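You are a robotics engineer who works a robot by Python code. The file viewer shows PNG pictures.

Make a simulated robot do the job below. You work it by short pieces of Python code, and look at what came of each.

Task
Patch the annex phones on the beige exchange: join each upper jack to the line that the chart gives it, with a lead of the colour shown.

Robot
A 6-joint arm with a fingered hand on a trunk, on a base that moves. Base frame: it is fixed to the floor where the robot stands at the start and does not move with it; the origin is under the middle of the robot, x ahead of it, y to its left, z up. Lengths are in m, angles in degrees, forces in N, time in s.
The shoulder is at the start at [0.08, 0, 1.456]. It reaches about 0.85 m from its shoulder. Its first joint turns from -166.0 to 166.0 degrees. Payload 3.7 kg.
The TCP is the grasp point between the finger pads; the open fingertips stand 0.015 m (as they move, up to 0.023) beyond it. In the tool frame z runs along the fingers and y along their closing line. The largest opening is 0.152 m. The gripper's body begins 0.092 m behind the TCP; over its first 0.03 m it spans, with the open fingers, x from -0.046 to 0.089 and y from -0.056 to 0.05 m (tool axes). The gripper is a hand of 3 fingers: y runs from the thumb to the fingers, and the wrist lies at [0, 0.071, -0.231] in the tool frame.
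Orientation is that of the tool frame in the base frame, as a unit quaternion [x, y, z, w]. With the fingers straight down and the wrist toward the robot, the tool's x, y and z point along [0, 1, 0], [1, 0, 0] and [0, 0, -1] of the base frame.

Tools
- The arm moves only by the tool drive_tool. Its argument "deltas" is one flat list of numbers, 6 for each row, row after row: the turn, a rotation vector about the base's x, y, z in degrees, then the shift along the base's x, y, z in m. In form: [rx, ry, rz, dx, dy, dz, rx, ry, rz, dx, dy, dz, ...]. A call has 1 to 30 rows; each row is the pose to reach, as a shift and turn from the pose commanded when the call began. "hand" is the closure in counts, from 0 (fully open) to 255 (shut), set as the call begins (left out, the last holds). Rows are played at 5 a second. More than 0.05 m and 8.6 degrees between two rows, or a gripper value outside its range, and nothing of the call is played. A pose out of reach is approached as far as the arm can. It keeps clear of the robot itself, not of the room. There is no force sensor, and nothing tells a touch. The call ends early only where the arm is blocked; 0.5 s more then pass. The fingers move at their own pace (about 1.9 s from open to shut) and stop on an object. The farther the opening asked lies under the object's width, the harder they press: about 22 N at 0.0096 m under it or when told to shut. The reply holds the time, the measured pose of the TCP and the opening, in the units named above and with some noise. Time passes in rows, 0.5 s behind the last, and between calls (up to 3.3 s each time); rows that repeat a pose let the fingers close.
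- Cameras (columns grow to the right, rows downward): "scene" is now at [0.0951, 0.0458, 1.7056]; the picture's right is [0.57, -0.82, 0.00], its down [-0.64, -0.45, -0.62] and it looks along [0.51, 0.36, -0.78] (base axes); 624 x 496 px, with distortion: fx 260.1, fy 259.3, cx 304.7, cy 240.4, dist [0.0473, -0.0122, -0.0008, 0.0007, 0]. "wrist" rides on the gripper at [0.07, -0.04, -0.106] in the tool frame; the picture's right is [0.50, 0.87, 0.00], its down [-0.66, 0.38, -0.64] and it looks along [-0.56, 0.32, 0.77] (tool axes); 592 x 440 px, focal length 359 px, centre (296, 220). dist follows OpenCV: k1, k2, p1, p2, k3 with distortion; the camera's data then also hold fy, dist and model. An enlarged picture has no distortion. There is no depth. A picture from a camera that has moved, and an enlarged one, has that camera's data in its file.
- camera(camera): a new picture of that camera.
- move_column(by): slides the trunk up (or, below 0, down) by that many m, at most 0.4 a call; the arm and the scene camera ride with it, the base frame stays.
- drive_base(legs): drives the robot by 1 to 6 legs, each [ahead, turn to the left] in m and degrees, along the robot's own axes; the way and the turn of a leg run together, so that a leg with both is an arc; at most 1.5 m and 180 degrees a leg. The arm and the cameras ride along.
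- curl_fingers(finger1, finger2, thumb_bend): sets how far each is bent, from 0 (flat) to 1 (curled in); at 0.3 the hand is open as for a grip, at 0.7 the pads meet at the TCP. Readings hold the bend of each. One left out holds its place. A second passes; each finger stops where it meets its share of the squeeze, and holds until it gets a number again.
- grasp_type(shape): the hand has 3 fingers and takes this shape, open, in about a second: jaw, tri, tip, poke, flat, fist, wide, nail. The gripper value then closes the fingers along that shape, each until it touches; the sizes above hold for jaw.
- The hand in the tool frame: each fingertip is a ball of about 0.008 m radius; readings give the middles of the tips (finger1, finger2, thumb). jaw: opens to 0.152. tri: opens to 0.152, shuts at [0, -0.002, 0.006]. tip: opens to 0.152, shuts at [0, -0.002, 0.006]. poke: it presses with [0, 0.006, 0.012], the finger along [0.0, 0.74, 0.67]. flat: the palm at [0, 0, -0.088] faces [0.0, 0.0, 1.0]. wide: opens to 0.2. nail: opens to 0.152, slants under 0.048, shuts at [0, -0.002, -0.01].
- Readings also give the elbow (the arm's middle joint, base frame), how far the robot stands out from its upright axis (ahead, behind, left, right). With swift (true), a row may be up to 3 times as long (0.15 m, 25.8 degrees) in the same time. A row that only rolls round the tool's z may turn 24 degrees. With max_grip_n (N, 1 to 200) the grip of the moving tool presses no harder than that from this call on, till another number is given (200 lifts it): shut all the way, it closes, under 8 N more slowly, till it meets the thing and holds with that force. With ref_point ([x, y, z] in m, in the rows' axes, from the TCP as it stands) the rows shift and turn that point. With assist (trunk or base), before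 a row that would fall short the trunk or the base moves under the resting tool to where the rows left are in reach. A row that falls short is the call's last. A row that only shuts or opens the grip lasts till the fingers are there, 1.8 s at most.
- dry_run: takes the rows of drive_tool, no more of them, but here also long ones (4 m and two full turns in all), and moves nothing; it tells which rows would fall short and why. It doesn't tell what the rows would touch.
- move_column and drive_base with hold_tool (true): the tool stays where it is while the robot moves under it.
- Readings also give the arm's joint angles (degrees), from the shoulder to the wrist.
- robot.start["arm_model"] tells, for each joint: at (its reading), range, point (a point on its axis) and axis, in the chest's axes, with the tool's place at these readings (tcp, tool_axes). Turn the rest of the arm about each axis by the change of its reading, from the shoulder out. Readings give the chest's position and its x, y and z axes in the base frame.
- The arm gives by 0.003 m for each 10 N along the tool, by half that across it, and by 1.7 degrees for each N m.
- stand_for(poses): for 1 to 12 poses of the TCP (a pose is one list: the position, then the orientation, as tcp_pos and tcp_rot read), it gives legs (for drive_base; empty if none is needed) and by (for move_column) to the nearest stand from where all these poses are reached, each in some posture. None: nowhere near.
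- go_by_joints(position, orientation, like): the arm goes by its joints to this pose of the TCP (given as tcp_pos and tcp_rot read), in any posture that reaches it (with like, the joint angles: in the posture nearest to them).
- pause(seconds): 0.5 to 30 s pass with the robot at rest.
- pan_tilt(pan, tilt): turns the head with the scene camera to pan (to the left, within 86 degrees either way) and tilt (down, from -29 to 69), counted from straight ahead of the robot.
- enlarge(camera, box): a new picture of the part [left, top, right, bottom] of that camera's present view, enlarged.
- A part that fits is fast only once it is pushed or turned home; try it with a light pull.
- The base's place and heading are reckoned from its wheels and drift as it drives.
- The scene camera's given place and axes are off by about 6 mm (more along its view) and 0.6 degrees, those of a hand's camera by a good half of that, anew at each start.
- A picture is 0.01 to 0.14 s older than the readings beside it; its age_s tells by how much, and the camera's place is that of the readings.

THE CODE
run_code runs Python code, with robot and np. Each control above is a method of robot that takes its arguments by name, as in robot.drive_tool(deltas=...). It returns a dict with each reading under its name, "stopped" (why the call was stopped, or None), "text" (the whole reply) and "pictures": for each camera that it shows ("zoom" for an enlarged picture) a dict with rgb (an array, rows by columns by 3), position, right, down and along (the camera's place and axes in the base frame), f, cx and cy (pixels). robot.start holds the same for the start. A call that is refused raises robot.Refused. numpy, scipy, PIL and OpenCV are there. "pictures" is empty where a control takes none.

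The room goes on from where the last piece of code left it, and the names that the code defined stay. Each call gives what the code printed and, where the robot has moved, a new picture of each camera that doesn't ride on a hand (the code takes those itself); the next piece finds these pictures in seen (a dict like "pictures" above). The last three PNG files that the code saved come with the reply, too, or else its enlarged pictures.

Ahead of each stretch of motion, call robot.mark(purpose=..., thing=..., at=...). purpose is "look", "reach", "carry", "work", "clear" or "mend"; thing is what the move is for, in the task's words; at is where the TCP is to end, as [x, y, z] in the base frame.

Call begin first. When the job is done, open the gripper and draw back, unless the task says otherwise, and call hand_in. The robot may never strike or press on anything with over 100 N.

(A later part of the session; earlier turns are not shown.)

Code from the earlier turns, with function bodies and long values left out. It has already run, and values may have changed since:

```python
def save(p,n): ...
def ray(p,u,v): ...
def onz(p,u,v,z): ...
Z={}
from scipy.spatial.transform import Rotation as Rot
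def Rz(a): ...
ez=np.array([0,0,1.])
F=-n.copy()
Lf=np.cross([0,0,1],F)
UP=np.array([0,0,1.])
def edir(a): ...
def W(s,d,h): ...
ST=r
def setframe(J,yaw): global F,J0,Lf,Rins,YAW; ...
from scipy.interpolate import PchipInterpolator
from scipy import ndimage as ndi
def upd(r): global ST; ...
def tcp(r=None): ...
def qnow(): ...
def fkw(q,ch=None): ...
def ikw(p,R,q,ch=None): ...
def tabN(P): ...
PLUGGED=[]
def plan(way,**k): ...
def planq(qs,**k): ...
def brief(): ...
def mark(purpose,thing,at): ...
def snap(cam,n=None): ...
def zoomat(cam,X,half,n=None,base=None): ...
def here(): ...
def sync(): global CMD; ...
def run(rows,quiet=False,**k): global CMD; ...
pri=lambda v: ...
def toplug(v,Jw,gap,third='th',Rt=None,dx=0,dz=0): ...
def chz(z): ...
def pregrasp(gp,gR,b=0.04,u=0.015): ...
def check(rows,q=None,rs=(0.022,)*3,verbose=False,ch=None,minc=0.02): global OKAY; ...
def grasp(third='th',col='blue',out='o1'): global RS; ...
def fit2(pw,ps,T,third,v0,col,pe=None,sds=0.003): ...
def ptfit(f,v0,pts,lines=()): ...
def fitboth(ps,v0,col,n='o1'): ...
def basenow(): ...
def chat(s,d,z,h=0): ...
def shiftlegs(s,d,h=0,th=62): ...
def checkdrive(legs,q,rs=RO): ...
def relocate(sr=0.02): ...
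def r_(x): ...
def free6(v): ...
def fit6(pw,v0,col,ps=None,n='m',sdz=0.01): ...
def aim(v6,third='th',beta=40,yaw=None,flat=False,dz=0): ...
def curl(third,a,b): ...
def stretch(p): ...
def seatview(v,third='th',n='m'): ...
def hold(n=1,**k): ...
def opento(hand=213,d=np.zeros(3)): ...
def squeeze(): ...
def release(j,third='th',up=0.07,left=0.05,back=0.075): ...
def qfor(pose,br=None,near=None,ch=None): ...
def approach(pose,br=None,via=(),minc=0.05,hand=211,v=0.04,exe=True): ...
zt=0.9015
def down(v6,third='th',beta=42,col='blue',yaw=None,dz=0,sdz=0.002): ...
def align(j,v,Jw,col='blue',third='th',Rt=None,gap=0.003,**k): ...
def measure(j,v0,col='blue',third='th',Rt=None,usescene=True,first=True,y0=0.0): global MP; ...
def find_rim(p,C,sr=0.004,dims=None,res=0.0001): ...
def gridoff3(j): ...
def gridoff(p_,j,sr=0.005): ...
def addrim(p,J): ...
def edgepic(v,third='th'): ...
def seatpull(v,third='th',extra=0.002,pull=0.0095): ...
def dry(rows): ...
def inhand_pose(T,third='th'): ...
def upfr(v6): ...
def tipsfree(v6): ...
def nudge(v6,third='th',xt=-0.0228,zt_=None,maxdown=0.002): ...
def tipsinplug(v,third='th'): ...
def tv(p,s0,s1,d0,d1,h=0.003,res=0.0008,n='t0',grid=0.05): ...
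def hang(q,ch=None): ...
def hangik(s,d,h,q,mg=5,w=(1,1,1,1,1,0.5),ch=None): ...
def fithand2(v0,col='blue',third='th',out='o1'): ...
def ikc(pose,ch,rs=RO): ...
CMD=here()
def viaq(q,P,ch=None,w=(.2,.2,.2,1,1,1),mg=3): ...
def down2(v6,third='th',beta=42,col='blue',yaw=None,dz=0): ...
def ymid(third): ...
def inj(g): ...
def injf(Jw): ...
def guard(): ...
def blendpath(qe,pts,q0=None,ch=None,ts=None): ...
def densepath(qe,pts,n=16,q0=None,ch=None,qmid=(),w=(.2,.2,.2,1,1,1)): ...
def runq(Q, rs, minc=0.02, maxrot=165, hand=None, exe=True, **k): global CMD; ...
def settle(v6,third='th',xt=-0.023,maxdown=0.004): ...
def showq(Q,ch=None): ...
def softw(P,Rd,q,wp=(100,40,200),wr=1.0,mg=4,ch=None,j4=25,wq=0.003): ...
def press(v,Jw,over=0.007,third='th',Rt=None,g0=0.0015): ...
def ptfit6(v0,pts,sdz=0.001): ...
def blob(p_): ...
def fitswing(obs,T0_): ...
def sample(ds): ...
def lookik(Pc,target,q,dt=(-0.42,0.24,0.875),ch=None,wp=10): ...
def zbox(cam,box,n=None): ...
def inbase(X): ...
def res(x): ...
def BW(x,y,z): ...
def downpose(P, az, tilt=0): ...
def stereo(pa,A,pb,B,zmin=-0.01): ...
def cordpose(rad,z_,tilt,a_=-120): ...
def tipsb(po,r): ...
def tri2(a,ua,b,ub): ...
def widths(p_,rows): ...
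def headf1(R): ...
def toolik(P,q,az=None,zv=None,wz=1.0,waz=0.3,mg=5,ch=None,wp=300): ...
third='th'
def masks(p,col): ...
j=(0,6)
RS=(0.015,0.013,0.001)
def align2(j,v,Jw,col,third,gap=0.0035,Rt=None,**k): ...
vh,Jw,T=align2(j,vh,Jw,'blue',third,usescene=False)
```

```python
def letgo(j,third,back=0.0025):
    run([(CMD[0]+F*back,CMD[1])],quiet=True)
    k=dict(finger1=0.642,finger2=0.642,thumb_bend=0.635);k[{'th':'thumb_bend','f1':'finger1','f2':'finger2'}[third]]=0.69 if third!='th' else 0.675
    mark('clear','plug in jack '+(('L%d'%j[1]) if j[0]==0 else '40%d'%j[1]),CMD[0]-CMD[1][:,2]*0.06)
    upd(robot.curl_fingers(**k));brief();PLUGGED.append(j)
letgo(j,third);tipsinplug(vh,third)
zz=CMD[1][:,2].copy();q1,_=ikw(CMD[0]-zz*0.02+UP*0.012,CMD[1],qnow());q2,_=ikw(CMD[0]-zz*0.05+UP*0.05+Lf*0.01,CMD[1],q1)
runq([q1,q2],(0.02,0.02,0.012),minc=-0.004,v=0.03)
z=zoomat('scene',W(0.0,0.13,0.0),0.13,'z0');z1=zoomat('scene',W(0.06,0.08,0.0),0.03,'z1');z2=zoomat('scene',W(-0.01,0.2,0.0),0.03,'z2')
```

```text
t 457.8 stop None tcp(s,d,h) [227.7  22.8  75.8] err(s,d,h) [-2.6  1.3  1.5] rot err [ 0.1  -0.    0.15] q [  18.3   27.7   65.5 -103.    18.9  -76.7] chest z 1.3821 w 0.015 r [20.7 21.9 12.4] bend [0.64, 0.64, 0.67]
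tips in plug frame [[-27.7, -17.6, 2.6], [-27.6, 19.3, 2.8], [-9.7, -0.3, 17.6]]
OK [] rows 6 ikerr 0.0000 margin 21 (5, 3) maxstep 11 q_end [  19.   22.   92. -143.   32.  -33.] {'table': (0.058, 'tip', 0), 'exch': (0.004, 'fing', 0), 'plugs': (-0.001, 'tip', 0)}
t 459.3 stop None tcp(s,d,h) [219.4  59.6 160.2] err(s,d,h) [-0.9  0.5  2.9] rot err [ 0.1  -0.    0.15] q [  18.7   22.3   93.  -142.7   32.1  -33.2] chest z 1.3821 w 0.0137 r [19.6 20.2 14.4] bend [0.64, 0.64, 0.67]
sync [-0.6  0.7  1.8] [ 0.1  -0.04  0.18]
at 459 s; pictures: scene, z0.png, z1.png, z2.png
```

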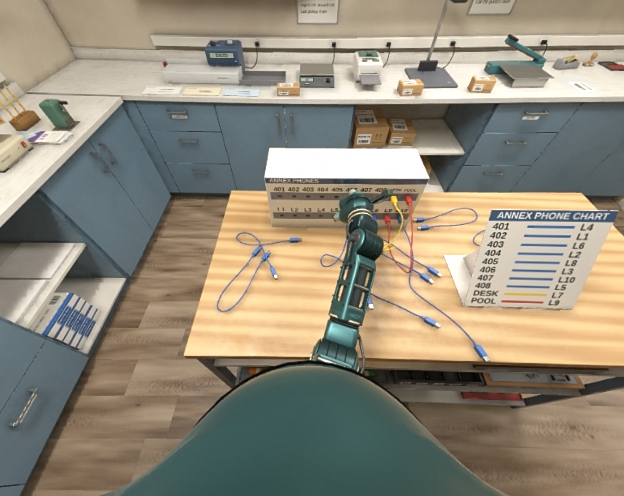

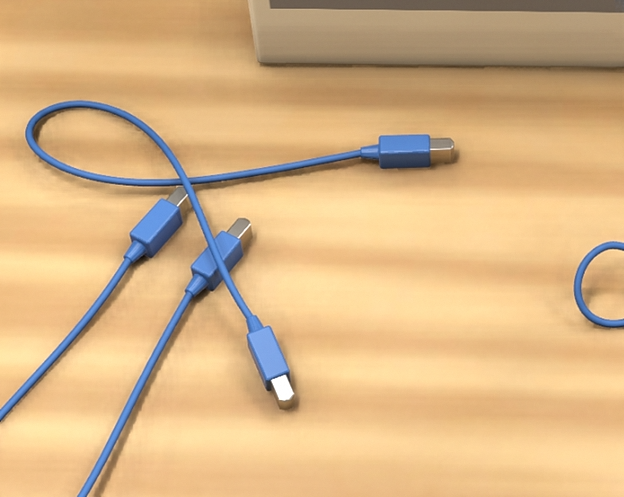

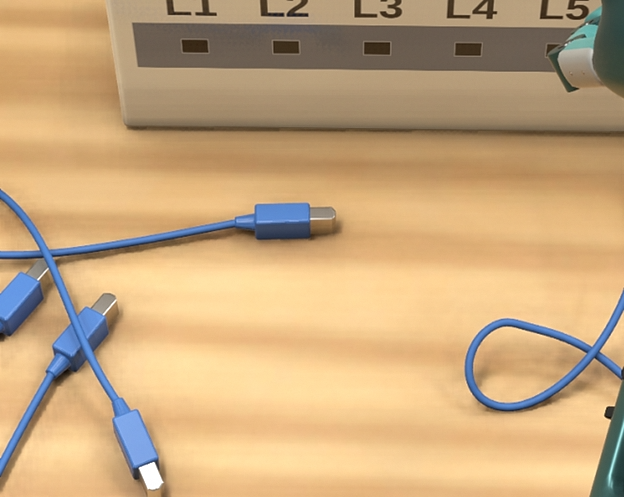

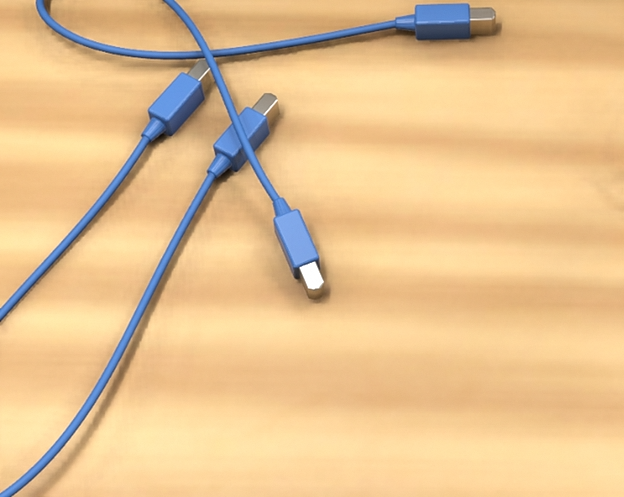

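```python
guard();z=Z['z0']
for uv in ((30,135),(45,160),(75,173),(120,182),(60,105)): print(uv,[tabN(onz(z,*uv,zt+h_)).round(3).tolist() for h_ in (0.005,0.025)])
def hd(a): return Rz(YAW+a)[:,0]
def pinchpose(P,az,third,tilt,tdir):
    # third finger toward heading az; fingers lean by tilt toward heading tdir; P is where the two closed tips meet
    a={'f1':30,'f2':150,'th':270}[third];e3=edir(a);Rt_=np.c_[e3,np.cross(ez,e3),ez];x=hd(az);Rw=np.c_[x,np.cross(-UP,x),-UP]
    R=Rot.from_rotvec(np.cross(-UP,hd(tdir))*np.radians(tilt)).as_matrix()@Rw@Rt_.T
    return P-R@(-e3*0.004+ez*0.006),R
for tilt in (15,25,35):
    po=pinchpose(W(-0.128,0.095,0.012),78,'f2',tilt,10);print(tilt,ikc(po,None),ikc(po,chz(1.32)))
```

```text
(30, 135) [[-0.16, 0.059, 0.005], [-0.153, 0.075, 0.025]]
(45, 160) [[-0.149, 0.076, 0.005], [-0.143, 0.092, 0.025]]
(75, 173) [[-0.131, 0.085, 0.005], [-0.125, 0.1, 0.025]]
(120, 182) [[-0.106, 0.09, 0.005], [-0.101, 0.106, 0.025]]
(60, 105) [[-0.147, 0.037, 0.005], [-0.141, 0.054, 0.025]]
15 [[-29, 46, 42, -47, -66, -94]] [[-29, 46, 57, -43, -76, -104]]
25 [[-30, 37, 55, -52, -64, -88]] [[-30, 38, 68, -48, -72, -99]]
35 [[-31, 31, 61, -61, -60, -78]] [[-31, 31, 74, -55, -67, -91]]
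at 459 s; pictures: none, as the robot has not moved
```

```python
po=pinchpose(W(-0.127,0.094,0.045),78,'f2',20,10);qp=qfor(po,-1);print(qp.round(0));q0=qnow()
qm=[np.array([5,22,98,-120,5,-58.]),np.array([-14,26,90,-80,-35,-85.])]
Q=densepath(qp,[(0.12,0.11,0.19),(-0.02,0.115,0.15)],n=12,qmid=qm)
mark('reach','blue lead for L5',po[0]-UP*0.035);runq(Q,(0.026,)*3,minc=0.02,hand=200)
pw=snap('wrist','w0');z=zoomat('scene',W(-0.1,0.1,0.0),0.08,'z1')
```

```text
[-29.  41.  58. -47. -70. -98.]
OK [] rows 15 ikerr 0.0000 margin 22 (0, 3) maxstep 11 q_end [-29.  41.  58. -47. -70. -98.] {'table': (0.028, 'tip', 14), 'exch': (0.034, 'tip', 0), 'plugs': (0.077, 'tip', 0)}
DRY would fall short: row 5 (row 5: joint 4 at its end (1 is at the shoulder); short by 0.017 m and 3.0 degrees; another posture of the arm reaches the last pose; with assist the robot looks for a place from which the rows are in reach)
fingertips at the last pose, as now bent (base frame): [[0.769, 0.781, 0.94], [0.786, 0.808, 0.949], [0.797, 0.781, 0.949]]
Traceback (most recent call last):
  File "code252", line 4, in <module>
    mark('reach','blue lead for L5',po[0]-UP*0.035);runq(Q,(0.026,)*3,minc=0.02,hand=200)
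                                                    ~~~~^^^^^^^^^^^^^^^^^^^^^^^^^^^^^^^^^
  File "code180", line 16, in runq
    rows=planq(P_,**k);assert len(rows)<=30 and rot(rows)<175 and dry(rows)
                              ^^^^^^^^^^^^^^^^^^^^^^^^^^^^^^^^^^^^^^^^^^^^^
AssertionError
at 459 s; pictures: scene
```

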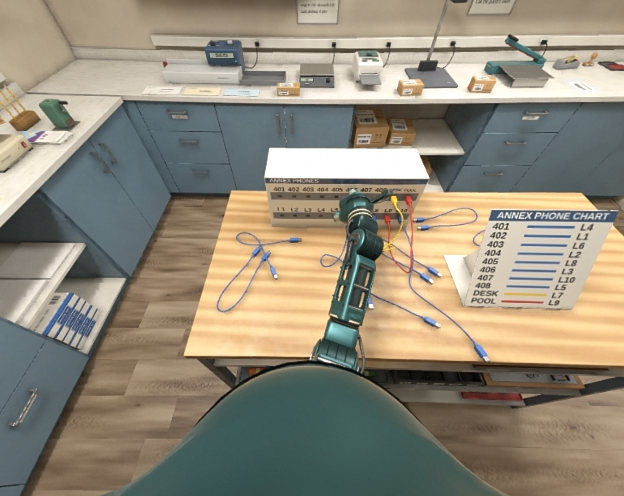

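```python
def crosspath(qe,pts,j5=None,n=14,q0=None,tc=None):
    # joint blend whose wrist passes straight with joint 5 held, fingertips kept on the given way
    q0=ikw(*CMD,qnow())[0] if q0 is None else q0
    if np.sign(q0[4])==np.sign(qe[4]): return densepath(qe,pts,n,q0)
    tc=abs(q0[4])/(abs(q0[4])+abs(qe[4])) if tc is None else tc;j5=q0[3]+(qe[3]-q0[3])*tc if j5 is None else j5
    dt=min(12/(abs(q0[4])+abs(qe[4])),tc*0.7,(1-tc)*0.7)
    f5=PchipInterpolator([0,tc-dt,tc+dt,1],[q0[3],j5,j5,qe[3]]);f6=PchipInterpolator([0,tc,1],[q0[4],0,qe[4]])
    P=np.array([fkw(q0)[0]]+[W(*x) for x in pts]+[fkw(qe)[0]]);sp=PchipInterpolator(np.linspace(0,1,len(P)),P);Q=[]
    for t in np.linspace(0,1,n+1)[1:-1]:
        q=q0+(qe-q0)*t;sm=q[3]+q[5];q[3]=f5(t);q[4]=f6(t);q[5]=sm-q[3];Q.append(viaq(q,sp(t),w=(.05,.05,.05,5,5,5)))
    return Q+[qe]
def tryq(Q,rs,minc,hand=None,**k):
    for v_,w_ in ((0.04,8.2),(0.037,7.6),(0.034,7.1),(0.031,6.6),(0.028,6.2)):
        kk={**dict(v=v_*k.get('sp',1),w=w_,ramp=2)};rows=planq(Q,**kk);check(rows,rs=rs,minc=minc)
        if not OKAY: continue
        if len(rows)>30 or max(Rot.from_matrix(R@CMD[1].T).magnitude() for _,R in rows)>2.95: runq(Q,rs,minc,hand=hand,**kk);return
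        if dry(rows): run(rows,**({} if hand is None else {'hand':hand}));sync();return
    raise RuntimeError('no path')
Q=crosspath(qp,[(0.12,0.11,0.19),(-0.02,0.115,0.15)],j5=-110)
tryq(Q,(0.026,)*3,0.02,hand=200)
pw=snap('wrist','w0');z=zoomat('scene',W(-0.1,0.1,0.0),0.08,'z1')
```

```text
OK [] rows 17 ikerr 0.0000 margin 24 (0, 4) maxstep 14 q_end [-29.  41.  58. -47. -70. -98.] {'table': (0.028, 'tip', 16), 'exch': (0.032, 'tip', 0), 'plugs': (0.074, 'tip', 0)}
SHORT None 's z of: [0.0, 0.0]
trunk travel left (down, up): [-0.74, 0.1]
robot x, y, heading: [0.1664, 0.4714, 9.1]
stands out: [0.667, 0.268, 0.304, 0.304]
chest position: [0.1684, 0.4698, 1.3821]
chest axes: [[0.9876, 0.157, -0.0002], [-0.157, 0.9876, 0.0001], [0.0002, 0.0, 1.0]]
head pan, tilt: [0.1, 51.9]
t 460.8 stop None tcp(s,d,h) [127.3 110.4 188.9] err(s,d,h) [-0.4 -0.  -1.5] rot err [ 0.02  0.16 -0.07] q [   6.6    5.   105.1 -117.1    0.4  -49.3] chest z 1.3821 w 0.0341 r [24.5 24.4 24.9] bend [0.62, 0.62, 0.61]
Traceback (most recent call last):
  File "code253", line 20, in <module>
    tryq(Q,(0.026,)*3,0.02,hand=200)
    ~~~~^^^^^^^^^^^^^^^^^^^^^^^^^^^^
  File "code253", line 17, in tryq
    if dry(rows): run(rows,**({} if hand is None else {'hand':hand}));sync();return
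                  ~~~^^^^^^^^^^^^^^^^^^^^^^^^^^^^^^^^^^^^^^^^^^^^^^^^
  File "code40", line 25, in run
    print('SHORT',r['stopped'],r['text'][-300:]);CMD=here();brief();raise RuntimeError('short')
                                                                    ^^^^^^^^^^^^^^^^^^^^^^^^^^^
RuntimeError: short
at 461 s; pictures: scene
```

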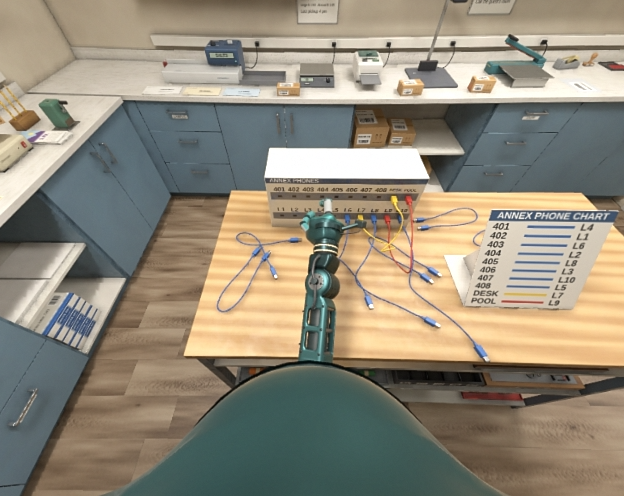

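```python
def j6rows(rows):
    q=qnow();o=[];prev=CMD
    for r_ in rows:
        for t in (0.34,0.67,1): q,_=ikw(prev[0]+(r_[0]-prev[0])*t,Rot.from_rotvec(Rot.from_matrix(r_[1]@prev[1].T).as_rotvec()*t).as_matrix()@prev[1],q)
        prev=r_;o.append(q[4])
    return np.array(o)
def tryq(Q,rs,minc,hand=None,sp=1.0,ramp=2):
    for s_ in np.arange(1.0,0.7,-0.025):
        kk=dict(v=0.04*sp*s_,w=8.2*s_,ramp=ramp);rows=planq(Q,**kk);j6=j6rows(rows)
        if np.abs(j6).min()<2.2 and abs(qnow()[4])>2.2: continue
        check(rows,rs=rs,minc=minc)
        if not OKAY: raise RuntimeError('not clear')
        if len(rows)>30 or max(Rot.from_matrix(R@CMD[1].T).magnitude() for _,R in rows)>2.95: runq(Q,rs,minc,hand=hand,**kk);return
        if dry(rows): run(rows,**({} if hand is None else {'hand':hand}));sync();return
    raise RuntimeError('no path')
q0=qnow();q1=q0+np.array([-2,1,-1,0,-7,0]);Q=[q1]+densepath(qp,[(0.0,0.115,0.15)],8,q0=q1)
tryq(Q,(0.026,)*3,0.02,hand=200,ramp=1)
pw=snap('wrist','w0');z=zoomat('scene',W(-0.1,0.1,0.0),0.08,'z1')
```

```text
OK [] rows 12 ikerr 0.0000 margin 43 (0, 2) maxstep 9 q_end [-29.  41.  58. -47. -70. -98.] {'table': (0.028, 'tip', 11), 'exch': (0.074, 'fing', 11)}
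t 463.8 stop None tcp(s,d,h) [-132.    92.5   46.5] err(s,d,h) [-1.4 -2.7 -4.5] rot err [ 0.12  0.21 -0.05] q [-29.3  42.1  55.1 -47.2 -69.4 -96.6] chest z 1.3821 w 0.034 r [24.5 24.4 24.9] bend [0.61, 0.62, 0.61]
sync [-2.7 -3.2 -4.7] [ 0.09  0.13 -0.05]
at 464 s; pictures: scene, w0.png, z1.png
```

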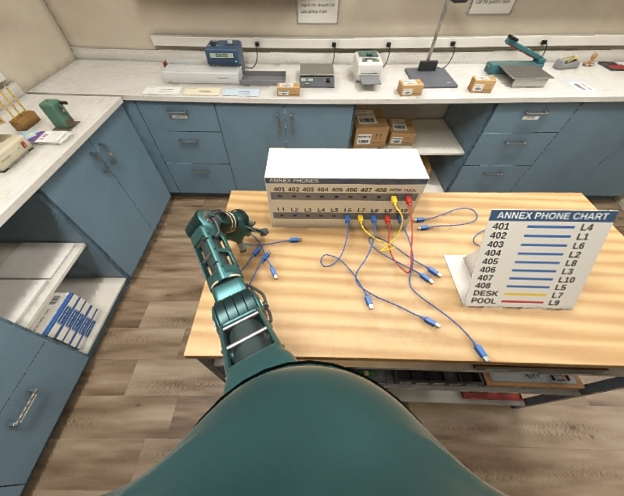

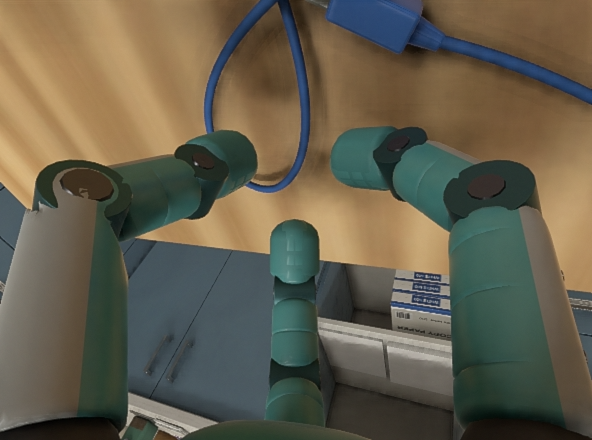

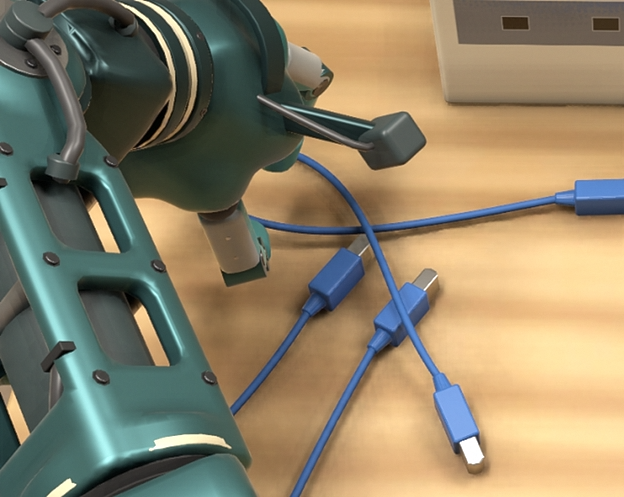

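```python
import inspect
p=snap('scene','s0'); w=snap('wrist','w0')
tv(p,-0.25,0.65,-0.1,0.5,res=0.001)
```

```text
at 464 s; pictures: s0.png, w0.png, t0.png
```

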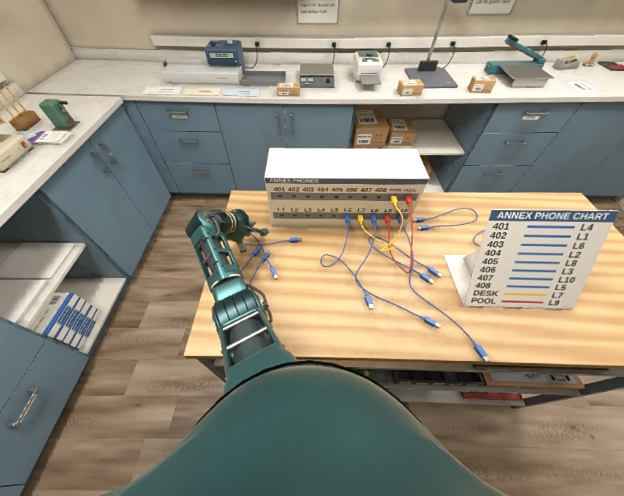

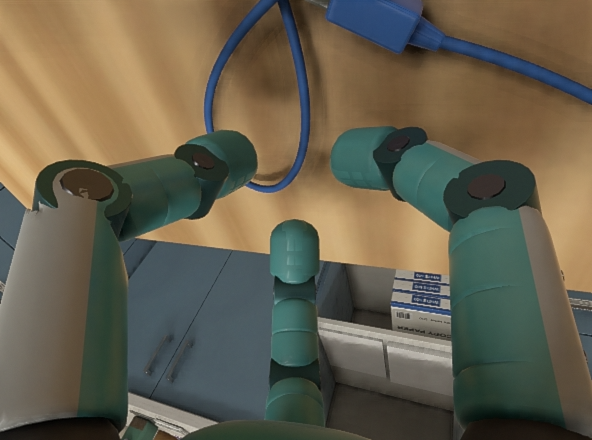

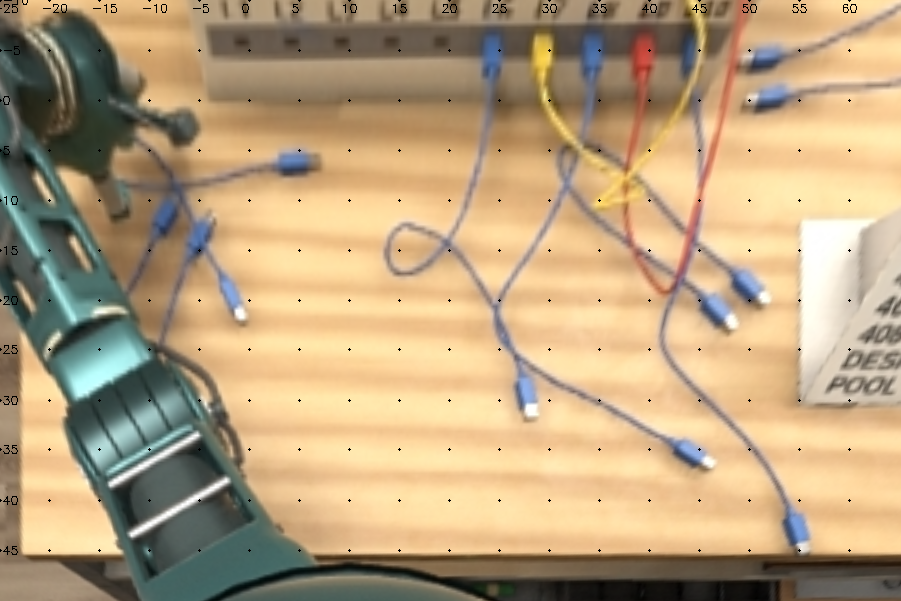

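```python
print(Z.keys())
save(Z['z0'],'z0.png')
pts=stereo(w,[(287,20),(300,70),(305,130),(297,170),(270,190)],Z['z0'],[(30,135),(45,160),(75,173),(120,182),(190,181)],zmin=zt)
for X in pts: print(tabN(X).round(4))
T=here()
for x in ST['fingertips']: print('tip',tabN(T[0]+T[1]@np.array(x)).round(4))
print(ST['fingertips'],{k:v for k,v in ST.items() if 'bend' in k or 'curl' in k})
```

```text
dict_keys(['w1', 'w2', 's1', 'e1', 'e2', 'e3', 'ex', 'chart', 'big', 'w3', 'w4', 'j1', 'c1', 'c2', 'c3', 'h1', 'h2', 'h3', 'u1', 'u2', 'u3', 'u4', 'u5', 'r1', 'r2', 'all', 'x1', 'x2', 'E', 'R', 'wA', 'f1', 'f2', 'f3', 'eA', 'wB', 'g1', 'g2', 'g3', 'g4', 'g5', 'o2', 'w', 'o3', 'o1', 'j2', 's0', 'z0', 'w0', 'z1', 'z2'])
(287, 20) [0.667 0.172 0.902] rad 0.689 1.0
(300, 70) [0.666 0.191 0.902] rad 0.693 0.7
(305, 130) [0.668 0.217 0.905] rad 0.702 0.1
(297, 170) [0.675 0.236 0.91 ] rad 0.715 0.1
(270, 190) [0.691 0.246 0.914] rad 0.733 5.3
[-0.0854  0.0851  0.0001]
[-0.1042  0.0861  0.0002]
[-0.1302  0.0836  0.0032]
[-0.149   0.0769  0.0083]
[-0.1588  0.0612  0.0128]
tip [-0.1261  0.1116  0.0321]
tip [-0.1574  0.085   0.0443]
tip [-0.1168  0.0724  0.0457]
[[0.0214, 0.0119, 0.0063], [-0.0214, 0.0118, 0.0057], [0.0001, -0.0249, 0.0061]] {'bend': [0.61, 0.62, 0.61]}
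at 464 s; pictures: z0.png
```

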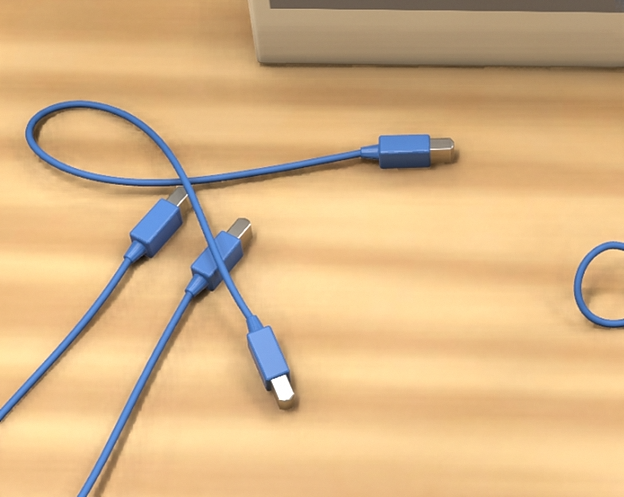

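```python
za=zbox('wrist',[185,80,345,200],'za')
zb=zbox('wrist',[185,0,345,120],'zb')
zc=zbox('wrist',[432,10,592,130],'zc')
print(tabN(np.array(w['position'])))
```

```text
[-0.0489  0.144   0.1367]
at 464 s; pictures: za.png, zb.png, zc.png
```

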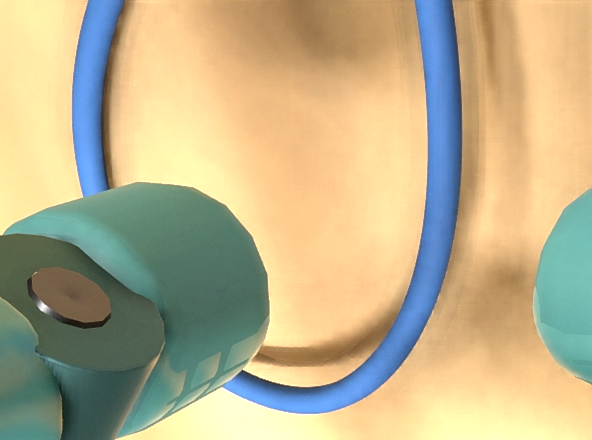

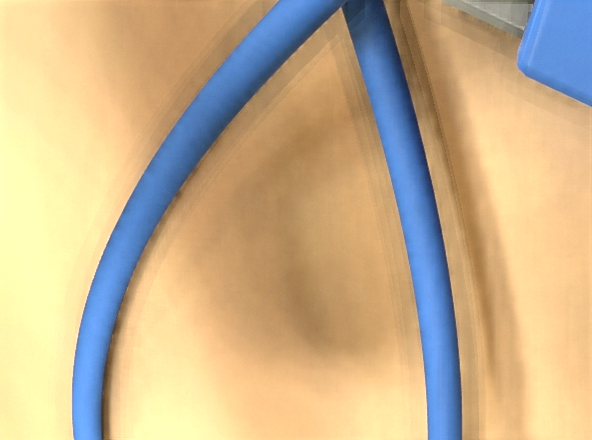

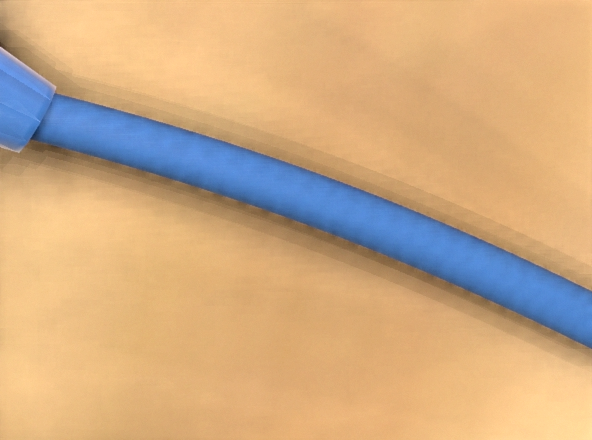

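```python
def cordrange(p_,uv,dia=0.0044,L=45):
    im=p_['rgb'].astype(float);b=ndi.gaussian_filter((im[...,2]-im[...,0])/(im[...,2]+im[...,0]+1),1.0)
    best=None
    for a in np.radians(np.arange(0,180,3)):
        n=np.array([np.cos(a),np.sin(a)]);t=np.array([-n[1],n[0]]);ws=[];cs=[]
        for o in (-6,-3,0,3,6):
            xs=np.arange(-L,L+.01,0.25);P=np.array(uv)+o*t+xs[:,None]*n;v=ndi.map_coordinates(b,[P[:,1],P[:,0]],order=1,mode='nearest')
            m=v>0.05;i=len(xs)//2
            if not m[i]: continue
            l=i
            while l>0 and m[l]: l-=1
            r=i
            while r<len(xs)-1 and m[r]: r+=1
            ws.append(xs[r]-xs[l]-0.25);cs.append((xs[r]+xs[l])/2)
        if len(ws)==5 and (best is None or np.mean(ws)<best[0]): best=(np.mean(ws),np.mean(cs),n)
    w_,c_,n=best;c=np.array(uv)+c_*n;o,d1=ray(p_,*(c+n*w_/2));_,d2=ray(p_,*(c-n*w_/2));_,d=ray(p_,*c);u=lambda x:x/np.linalg.norm(x)
    ang=np.arccos(u(d1)@u(d2));rho=dia/2/np.sin(ang/2);X=o+u(d)*rho
    print(np.round(c),'w %.1f range %.4f'%(w_,rho),tabN(X).round(4));return X
for uv in [(100,125),(250,170),(400,230),(550,295)]: cordrange(zc,uv)
print('near')
for uv in [(385,80),(415,200),(438,320)]: cordrange(zb,uv)
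for uv in [(440,100),(440,200),(425,285),(392,355),(350,390),(300,400),(260,392)]: cordrange(za,uv)
print('far')
for uv in [(90,150),(90,70)]: cordrange(za,uv)
for uv in [(115,260),(170,160),(250,60)]: cordrange(zb,uv)
```

```text
[ 98. 131.] w 50.7 range 0.1571 [-0.1049  0.1444 -0.01  ]
[248. 176.] w 51.5 range 0.1592 [-0.1104  0.1582 -0.0094]
[399. 232.] w 51.8 range 0.1638 [-0.1172  0.1721 -0.0094]
[548. 299.] w 51.5 range 0.1737 [-0.1266  0.1869 -0.0125]
near
[385.  80.] w 40.5 range 0.1647 [-0.0889  0.0814 -0.0103]
[415. 200.] w 38.4 range 0.1672 [-0.1016  0.0823 -0.0094]
[436. 320.] w 36.0 range 0.1720 [-0.1159  0.0819 -0.009 ]
[443. 100.] w 34.5 range 0.1767 [-0.1257  0.0806 -0.0093]
[442. 200.] w 32.4 range 0.1840 [-0.14    0.0775 -0.0087]
[425. 285.] w 30.4 range 0.1937 [-0.1542  0.0717 -0.0089]
[390. 354.] w 28.8 range 0.2036 [-0.1667  0.0633 -0.0084]
[350. 390.] w 26.8 range 0.2187 [-0.1784  0.0514 -0.0132]
[300. 400.] w 25.6 range 0.2289 [-0.1836  0.0395 -0.0159]
[260. 392.] w 24.1 range 0.2429 [-0.1887  0.0266 -0.0235]
far
[ 88. 150.] w 28.7 range 0.2204 [-0.1365  0.0153 -0.0194]
[89. 70.] w 31.6 range 0.2058 [-0.1212  0.0251 -0.0149]
[118. 261.] w 34.9 range 0.1938 [-0.1069  0.0368 -0.014 ]
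[173. 162.] w 39.4 range 0.1797 [-0.0945  0.0519 -0.0107]
[252.  62.] w 44.6 range 0.1640 [-0.0838  0.069  -0.0049]
at 464 s; pictures: none, as the robot has not moved
```

```python
for tl in (0,5,10,15,20):
    po=pinchpose(W(-0.143,0.079,0.011),72,'f2',tl,10);print(tl,ikc(po,None))
q=qnow()
for P in [(-0.11,0.09,0.08),(-0.05,0.11,0.16),(0.0,0.115,0.23),(0.03,0.10,0.33),(0.03,0.09,0.29),(0.03,0.15,0.24),(0.03,0.22,0.17),(0.03,0.30,0.09),(0.03,0.34,0.028)]:
    q=toolik(P,q,-168)
```

```text
0 []
5 []
10 []
15 []
20 [[-30, 52, 28, -53, -63, -77]]
[ -25.   61.   29.  -38.  -74. -106.] [-0.11  0.09  0.08] tilt 2 f1 heading -163 wrist [-0.15  0.15  0.31]
[ -20.   56.   58.  -38.  -98. -119.] [-0.05  0.11  0.16] tilt 1 f1 heading -171 wrist [-0.11  0.15  0.39]
[ -16.   57.   71.  -38. -106. -132.] [-0.     0.115  0.23 ] tilt 0 f1 heading -170 wrist [-0.05  0.16  0.46]
[ -12.   69.   68.  -37. -110. -141.] [0.03 0.1  0.33] tilt 0 f1 heading -168 wrist [-0.02  0.15  0.56]
[ -12.   66.   65.  -35. -105. -138.] [0.03 0.09 0.29] tilt 0 f1 heading -168 wrist [-0.02  0.14  0.52]
[ -13.   50.   90.  -35. -110. -146.] [0.03 0.15 0.24] tilt 1 f1 heading -162 wrist [-0.02  0.2   0.47]
[ -15.   33.  109.  -35. -110. -148.] [0.03 0.22 0.17] tilt 2 f1 heading -159 wrist [-0.02  0.28  0.4 ]
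[ -19.   16.  118.  -38. -110. -136.] [0.03 0.3  0.09] tilt 0 f1 heading -166 wrist [-0.02  0.35  0.32]
[ -21.    6.  118.  -38. -103. -127.] [0.03  0.34  0.028] tilt 0 f1 heading -168 wrist [-0.02  0.39  0.26]
at 464 s; pictures: none, as the robot has not moved
```

```python
P0=W(-0.143,0.079,0.0105)
for tl,td in ((22,30),(25,35),(25,45),(28,50),(30,55),(24,25)):
    po=pinchpose(P0,72,'f2',tl,td)
    tips=lambda r:[tabN(po[0]+po[1]@(edir(a)*r+ez*0.006)).round(4).tolist() for a in (30,270,150)]
    print(tl,td,ikc(po,None),tips(0.019))
```

```text
22 30 [[-27, 46, 42, -43, -63, -85]] [[-0.1434, 0.0954, 0.0048], [-0.1324, 0.0655, 0.0131], [-0.1643, 0.073, 0.0169]]
25 35 [[-26, 43, 48, -41, -62, -86]] [[-0.1436, 0.0953, 0.0045], [-0.1324, 0.0655, 0.0128], [-0.1639, 0.0733, 0.0183]]
25 45 [[-24, 43, 48, -35, -61, -90]] [[-0.1437, 0.0955, 0.0053], [-0.1325, 0.0652, 0.0116], [-0.1635, 0.0733, 0.0192]]
28 50 [[-23, 41, 51, -31, -60, -91]] [[-0.1439, 0.0955, 0.0052], [-0.1326, 0.0651, 0.011], [-0.163, 0.0735, 0.0205]]
30 55 [[-21, 41, 52, -26, -59, -93]] [[-0.144, 0.0956, 0.0055], [-0.1327, 0.065, 0.0103], [-0.1625, 0.0736, 0.0215]]
24 25 [[-28, 44, 45, -46, -63, -83]] [[-0.1434, 0.0951, 0.0041], [-0.1324, 0.0657, 0.0139], [-0.1643, 0.0731, 0.0169]]
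at 464 s; pictures: none, as the robot has not moved
```

```python
po=pinchpose(W(-0.143,0.079,0.0115),72,'f2',25,62)
tips=lambda r:[tabN(po[0]+po[1]@(edir(a)*r+ez*0.006)).round(4).tolist() for a in (30,270,150)]
print(ikc(po,None),tips(0.0195))
mid=(po[0]+UP*0.015+(CMD[0]-po[0])*np.array([.15,.15,0]),Rot.from_rotvec(Rot.from_matrix(po[1]@CMD[1].T).as_rotvec()*0.85).as_matrix()@CMD[1])
rows=plan([mid,po],v=0.012,w=6,ramp=1.5);check(rows,rs=(0.0205,)*3,minc=-0.002)
if OKAY and dry(rows):
    mark('reach','cord of a blue lead',po[0]);run(rows,hand=215);sync()
    w=snap('wrist','w0');za=zbox('wrist',[196,90,396,240],'za')
    T=here()
    for x in ST['fingertips']: print('tip',tabN(T[0]+T[1]@np.array(x)).round(4))
```

```text
[[-21, 47, 42, -26, -60, -95]] [[-0.1435, 0.0965, 0.0079], [-0.1325, 0.0646, 0.0103], [-0.1634, 0.0728, 0.0213]]
OK [] rows 6 ikerr 0.0000 margin 40 (5, 2) maxstep 6 q_end [-21.  47.  42. -26. -60. -95.] {'table': (-0.001, 'tip', 5), 'exch': (0.06, 'fing', 4)}
t 465.2 stop None tcp(s,d,h) [-142.4   78.    21.2] err(s,d,h) [ 1.9 -1.1  2.6] rot err [-0.04  0.13  0.41] q [-21.1  47.2  42.9 -25.3 -60.8 -96.1] chest z 1.3821 w 0.0238 r [18.9 20.9 19.7] bend [0.64, 0.64, 0.64]
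sync [ 2.2 -1.3  2.8] [-0.1   0.06  0.39]
tip [-0.1414  0.0948  0.0114]
tip [-0.1625  0.0706  0.0243]
tip [-0.1299  0.0634  0.0133]
at 465 s; pictures: scene, w0.png, za.png
```

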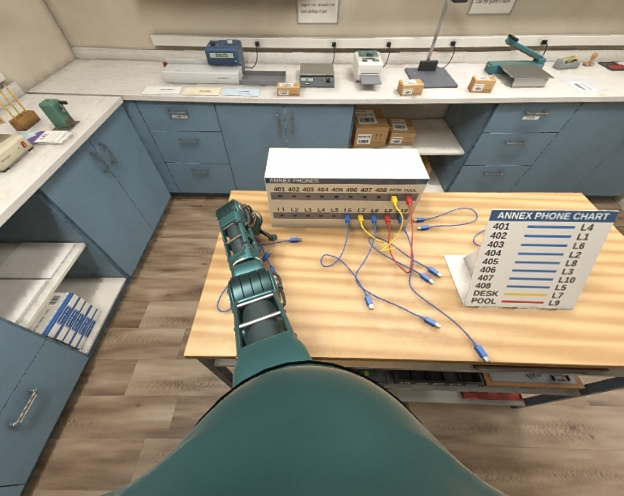

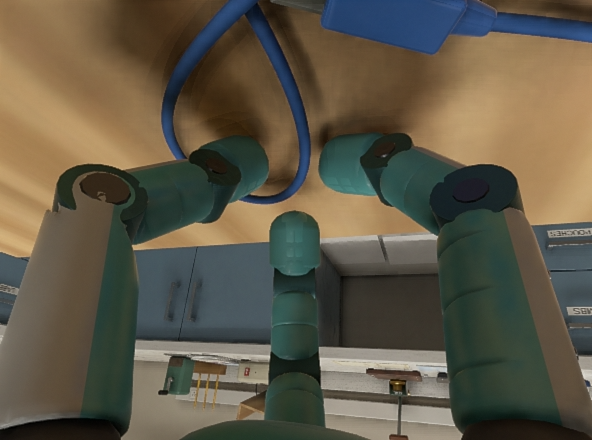

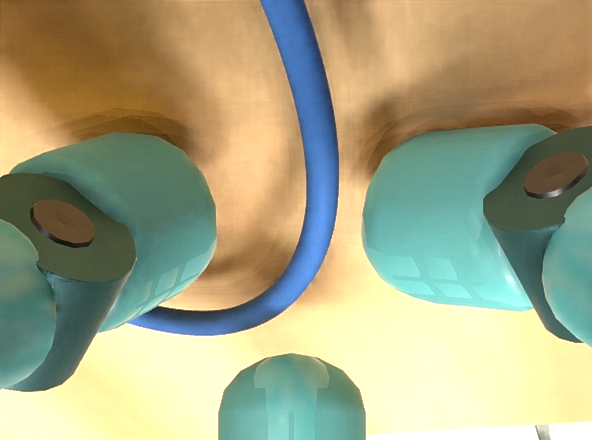

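```python
print(tabN(tcp()[0]).round(4))
upd(robot.curl_fingers(finger1=0.76,thumb_bend=0.76));brief();print(ST['fingertips'])
w=snap('wrist','w0');za=zbox('wrist',[196,90,396,240],'za')
```

```text
[-0.1424  0.078   0.0212]
t 466.0 stop None tcp(s,d,h) [-142.3   78.2   21.6] err(s,d,h) [-0.3  0.4  0.2] rot err [-0.09 -0.13 -0.03] q [-21.2  47.2  43.1 -25.5 -60.9 -96.1] chest z 1.3821 w 0.0001 r [10.1 20.9  7.5] bend [0.7, 0.64, 0.69]
[[0.0089, 0.0048, 0.0049], [-0.0184, 0.01, 0.0065], [0.0002, -0.0075, 0.0051]]
at 466 s; pictures: scene, w0.png, za.png
```

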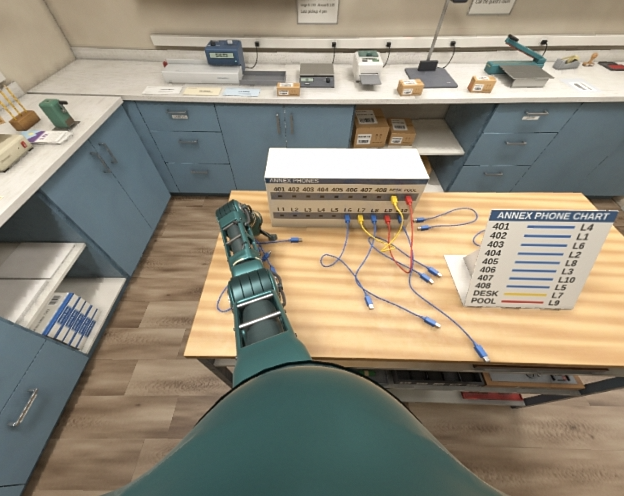

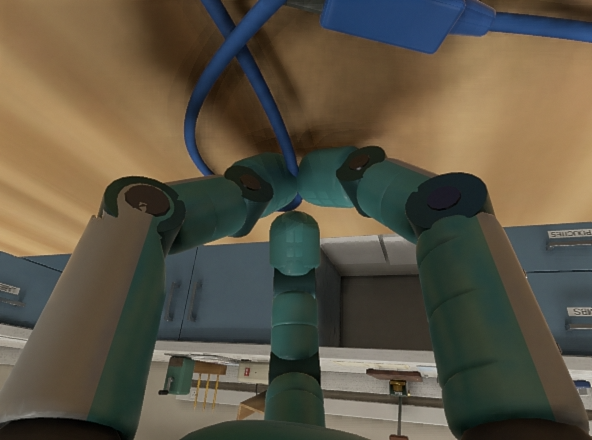

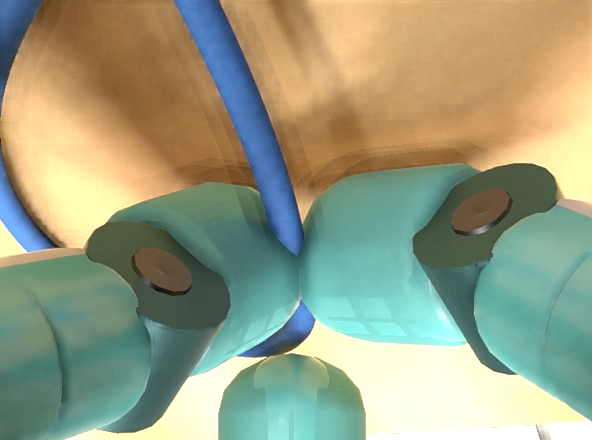

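```python
mark('carry','blue lead off the other lead',W(0.03,0.34,0.028))
rows=plan([(CMD[0]+UP*0.022-Lf*0.005,CMD[1])],v=0.008,ramp=1.5);check(rows,rs=(0.01,0.02,0.01),minc=-0.002)
if OKAY and dry(rows):
    run(rows);w=snap('wrist','w0');za=zbox('wrist',[196,90,396,240],'za');print(ST['fingertips'])
```

```text
OK [] rows 5 ikerr 0.0000 margin 41 (0, 2) maxstep 2 q_end [-21.  46.  50. -24. -66. -99.] {'table': (0.006, 'tip', 0), 'exch': (0.059, 'fing', 3)}
t 467.3 stop None tcp(s,d,h) [-137.6   78.3   42.6] err(s,d,h) [-0.6  0.5 -0.8] rot err [-0.11 -0.15  0.07] q [-20.7  46.2  49.9 -24.  -66.  -99.3] chest z 1.3821 w 0.0004 r [10.1 20.9  7.5] bend [0.7, 0.64, 0.69]
[[0.0089, 0.0048, 0.0049], [-0.0184, 0.01, 0.0065], [0.0002, -0.0075, 0.0051]]
at 467 s; pictures: scene, w0.png, za.png
```

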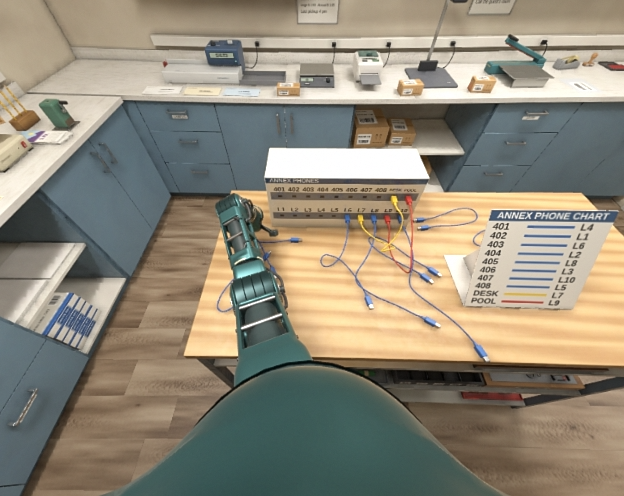

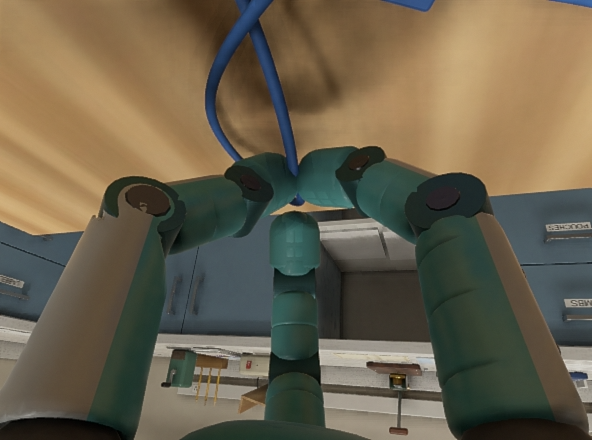

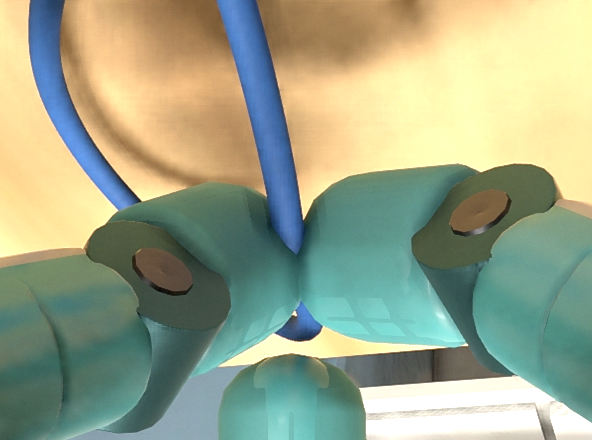

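```python
q=qnow();Q=[]
for P,wz in [((-0.11,0.088,0.09),0.1),((-0.06,0.105,0.155),0.2),((-0.005,0.115,0.225),0.5),((0.025,0.115,0.285),1),((0.035,0.11,0.335),1)]:
    q=toolik(P,q,-165,wz=wz,waz=0.3*wz);Q.append(q)
RC=(0.011,0.021,0.009)
rows=planq(Q,v=0.028,w=6,ramp=3);check(rows,rs=RC,minc=0.02);print(len(rows))
if OKAY and dry(rows):
    run(rows);sync();p=snap('scene');w=snap('wrist','w0');z=zoomat('scene',W(0.0,0.15,0.15),0.28,'z1')
```

```text
[ -22.   52.   50.  -30.  -80. -108.] [-0.11   0.088  0.09 ] tilt 11 f1 heading -167 wrist [-0.12  0.16  0.32]
[ -21.   58.   52.  -37.  -96. -117.] [-0.06   0.105  0.155] tilt 2 f1 heading -171 wrist [-0.11  0.14  0.39]
[ -16.   58.   68.  -39. -107. -129.] [-0.005  0.115  0.225] tilt 1 f1 heading -173 wrist [-0.06  0.15  0.46]
[ -13.   62.   75.  -36. -110. -141.] [0.025 0.115 0.285] tilt 0 f1 heading -167 wrist [-0.03  0.16  0.52]
[ -11.   67.   76.  -33. -110. -151.] [0.035 0.11  0.335] tilt 2 f1 heading -159 wrist [-0.01  0.17  0.56]
OK [] rows 16 ikerr 0.0000 margin 5 (15, 4) maxstep 6 q_end [ -11.   67.   76.  -33. -110. -151.] {'table': (0.029, 'tip', 0), 'exch': (0.053, 'fing', 4)}
16
t 470.8 stop None tcp(s,d,h) [ 36.2 110.8 333.1] err(s,d,h) [ 1.2  0.8 -1.9] rot err [ 0.05  0.04 -0.21] q [ -11.4   66.3   76.3  -33.2 -110.  -150.6] chest z 1.3821 w 0.0001 r [10.1 20.9  7.5] bend [0.7, 0.64, 0.69]
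sync [-0.1 -0.3 -2.7] [ 0.15 -0.1  -0.08]
at 471 s; pictures: scene, w0.png, z1.png
```

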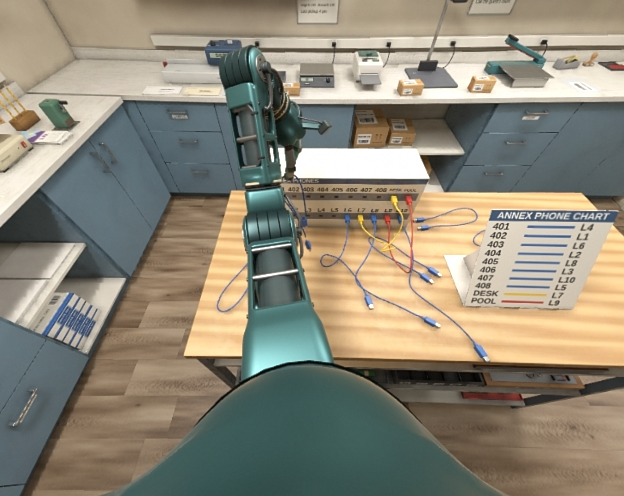

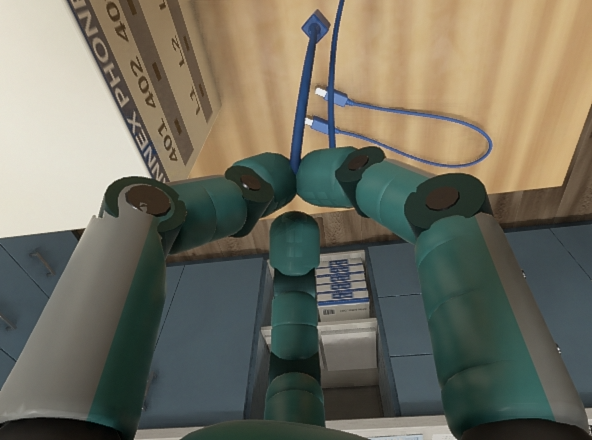

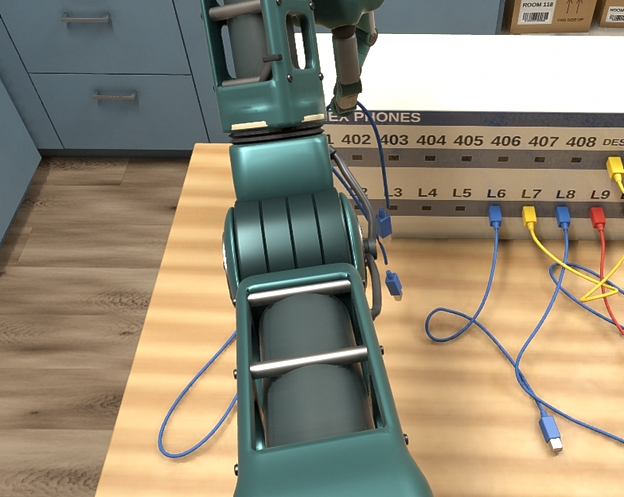

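```python
z=zoomat('scene',W(0.06,0.12,0.12),0.16,'z1');w=snap('wrist','w0');print(ST.get('time'),[k for k in ST])
```

```text
None ['stopped', 'text', 'time_s', 'tcp_pos', 'tcp_rot', 'gripper_width', 'shape', 'bend', 'fingertips', 'joint angles', 'elbow', "joints allow a turn about the tool's z of", 'trunk travel left (down, up)', 'robot x, y, heading', 'stands out', 'chest position', 'chest axes', 'head pan, tilt', 'pictures']
at 474 s; pictures: z1.png, w0.png
```

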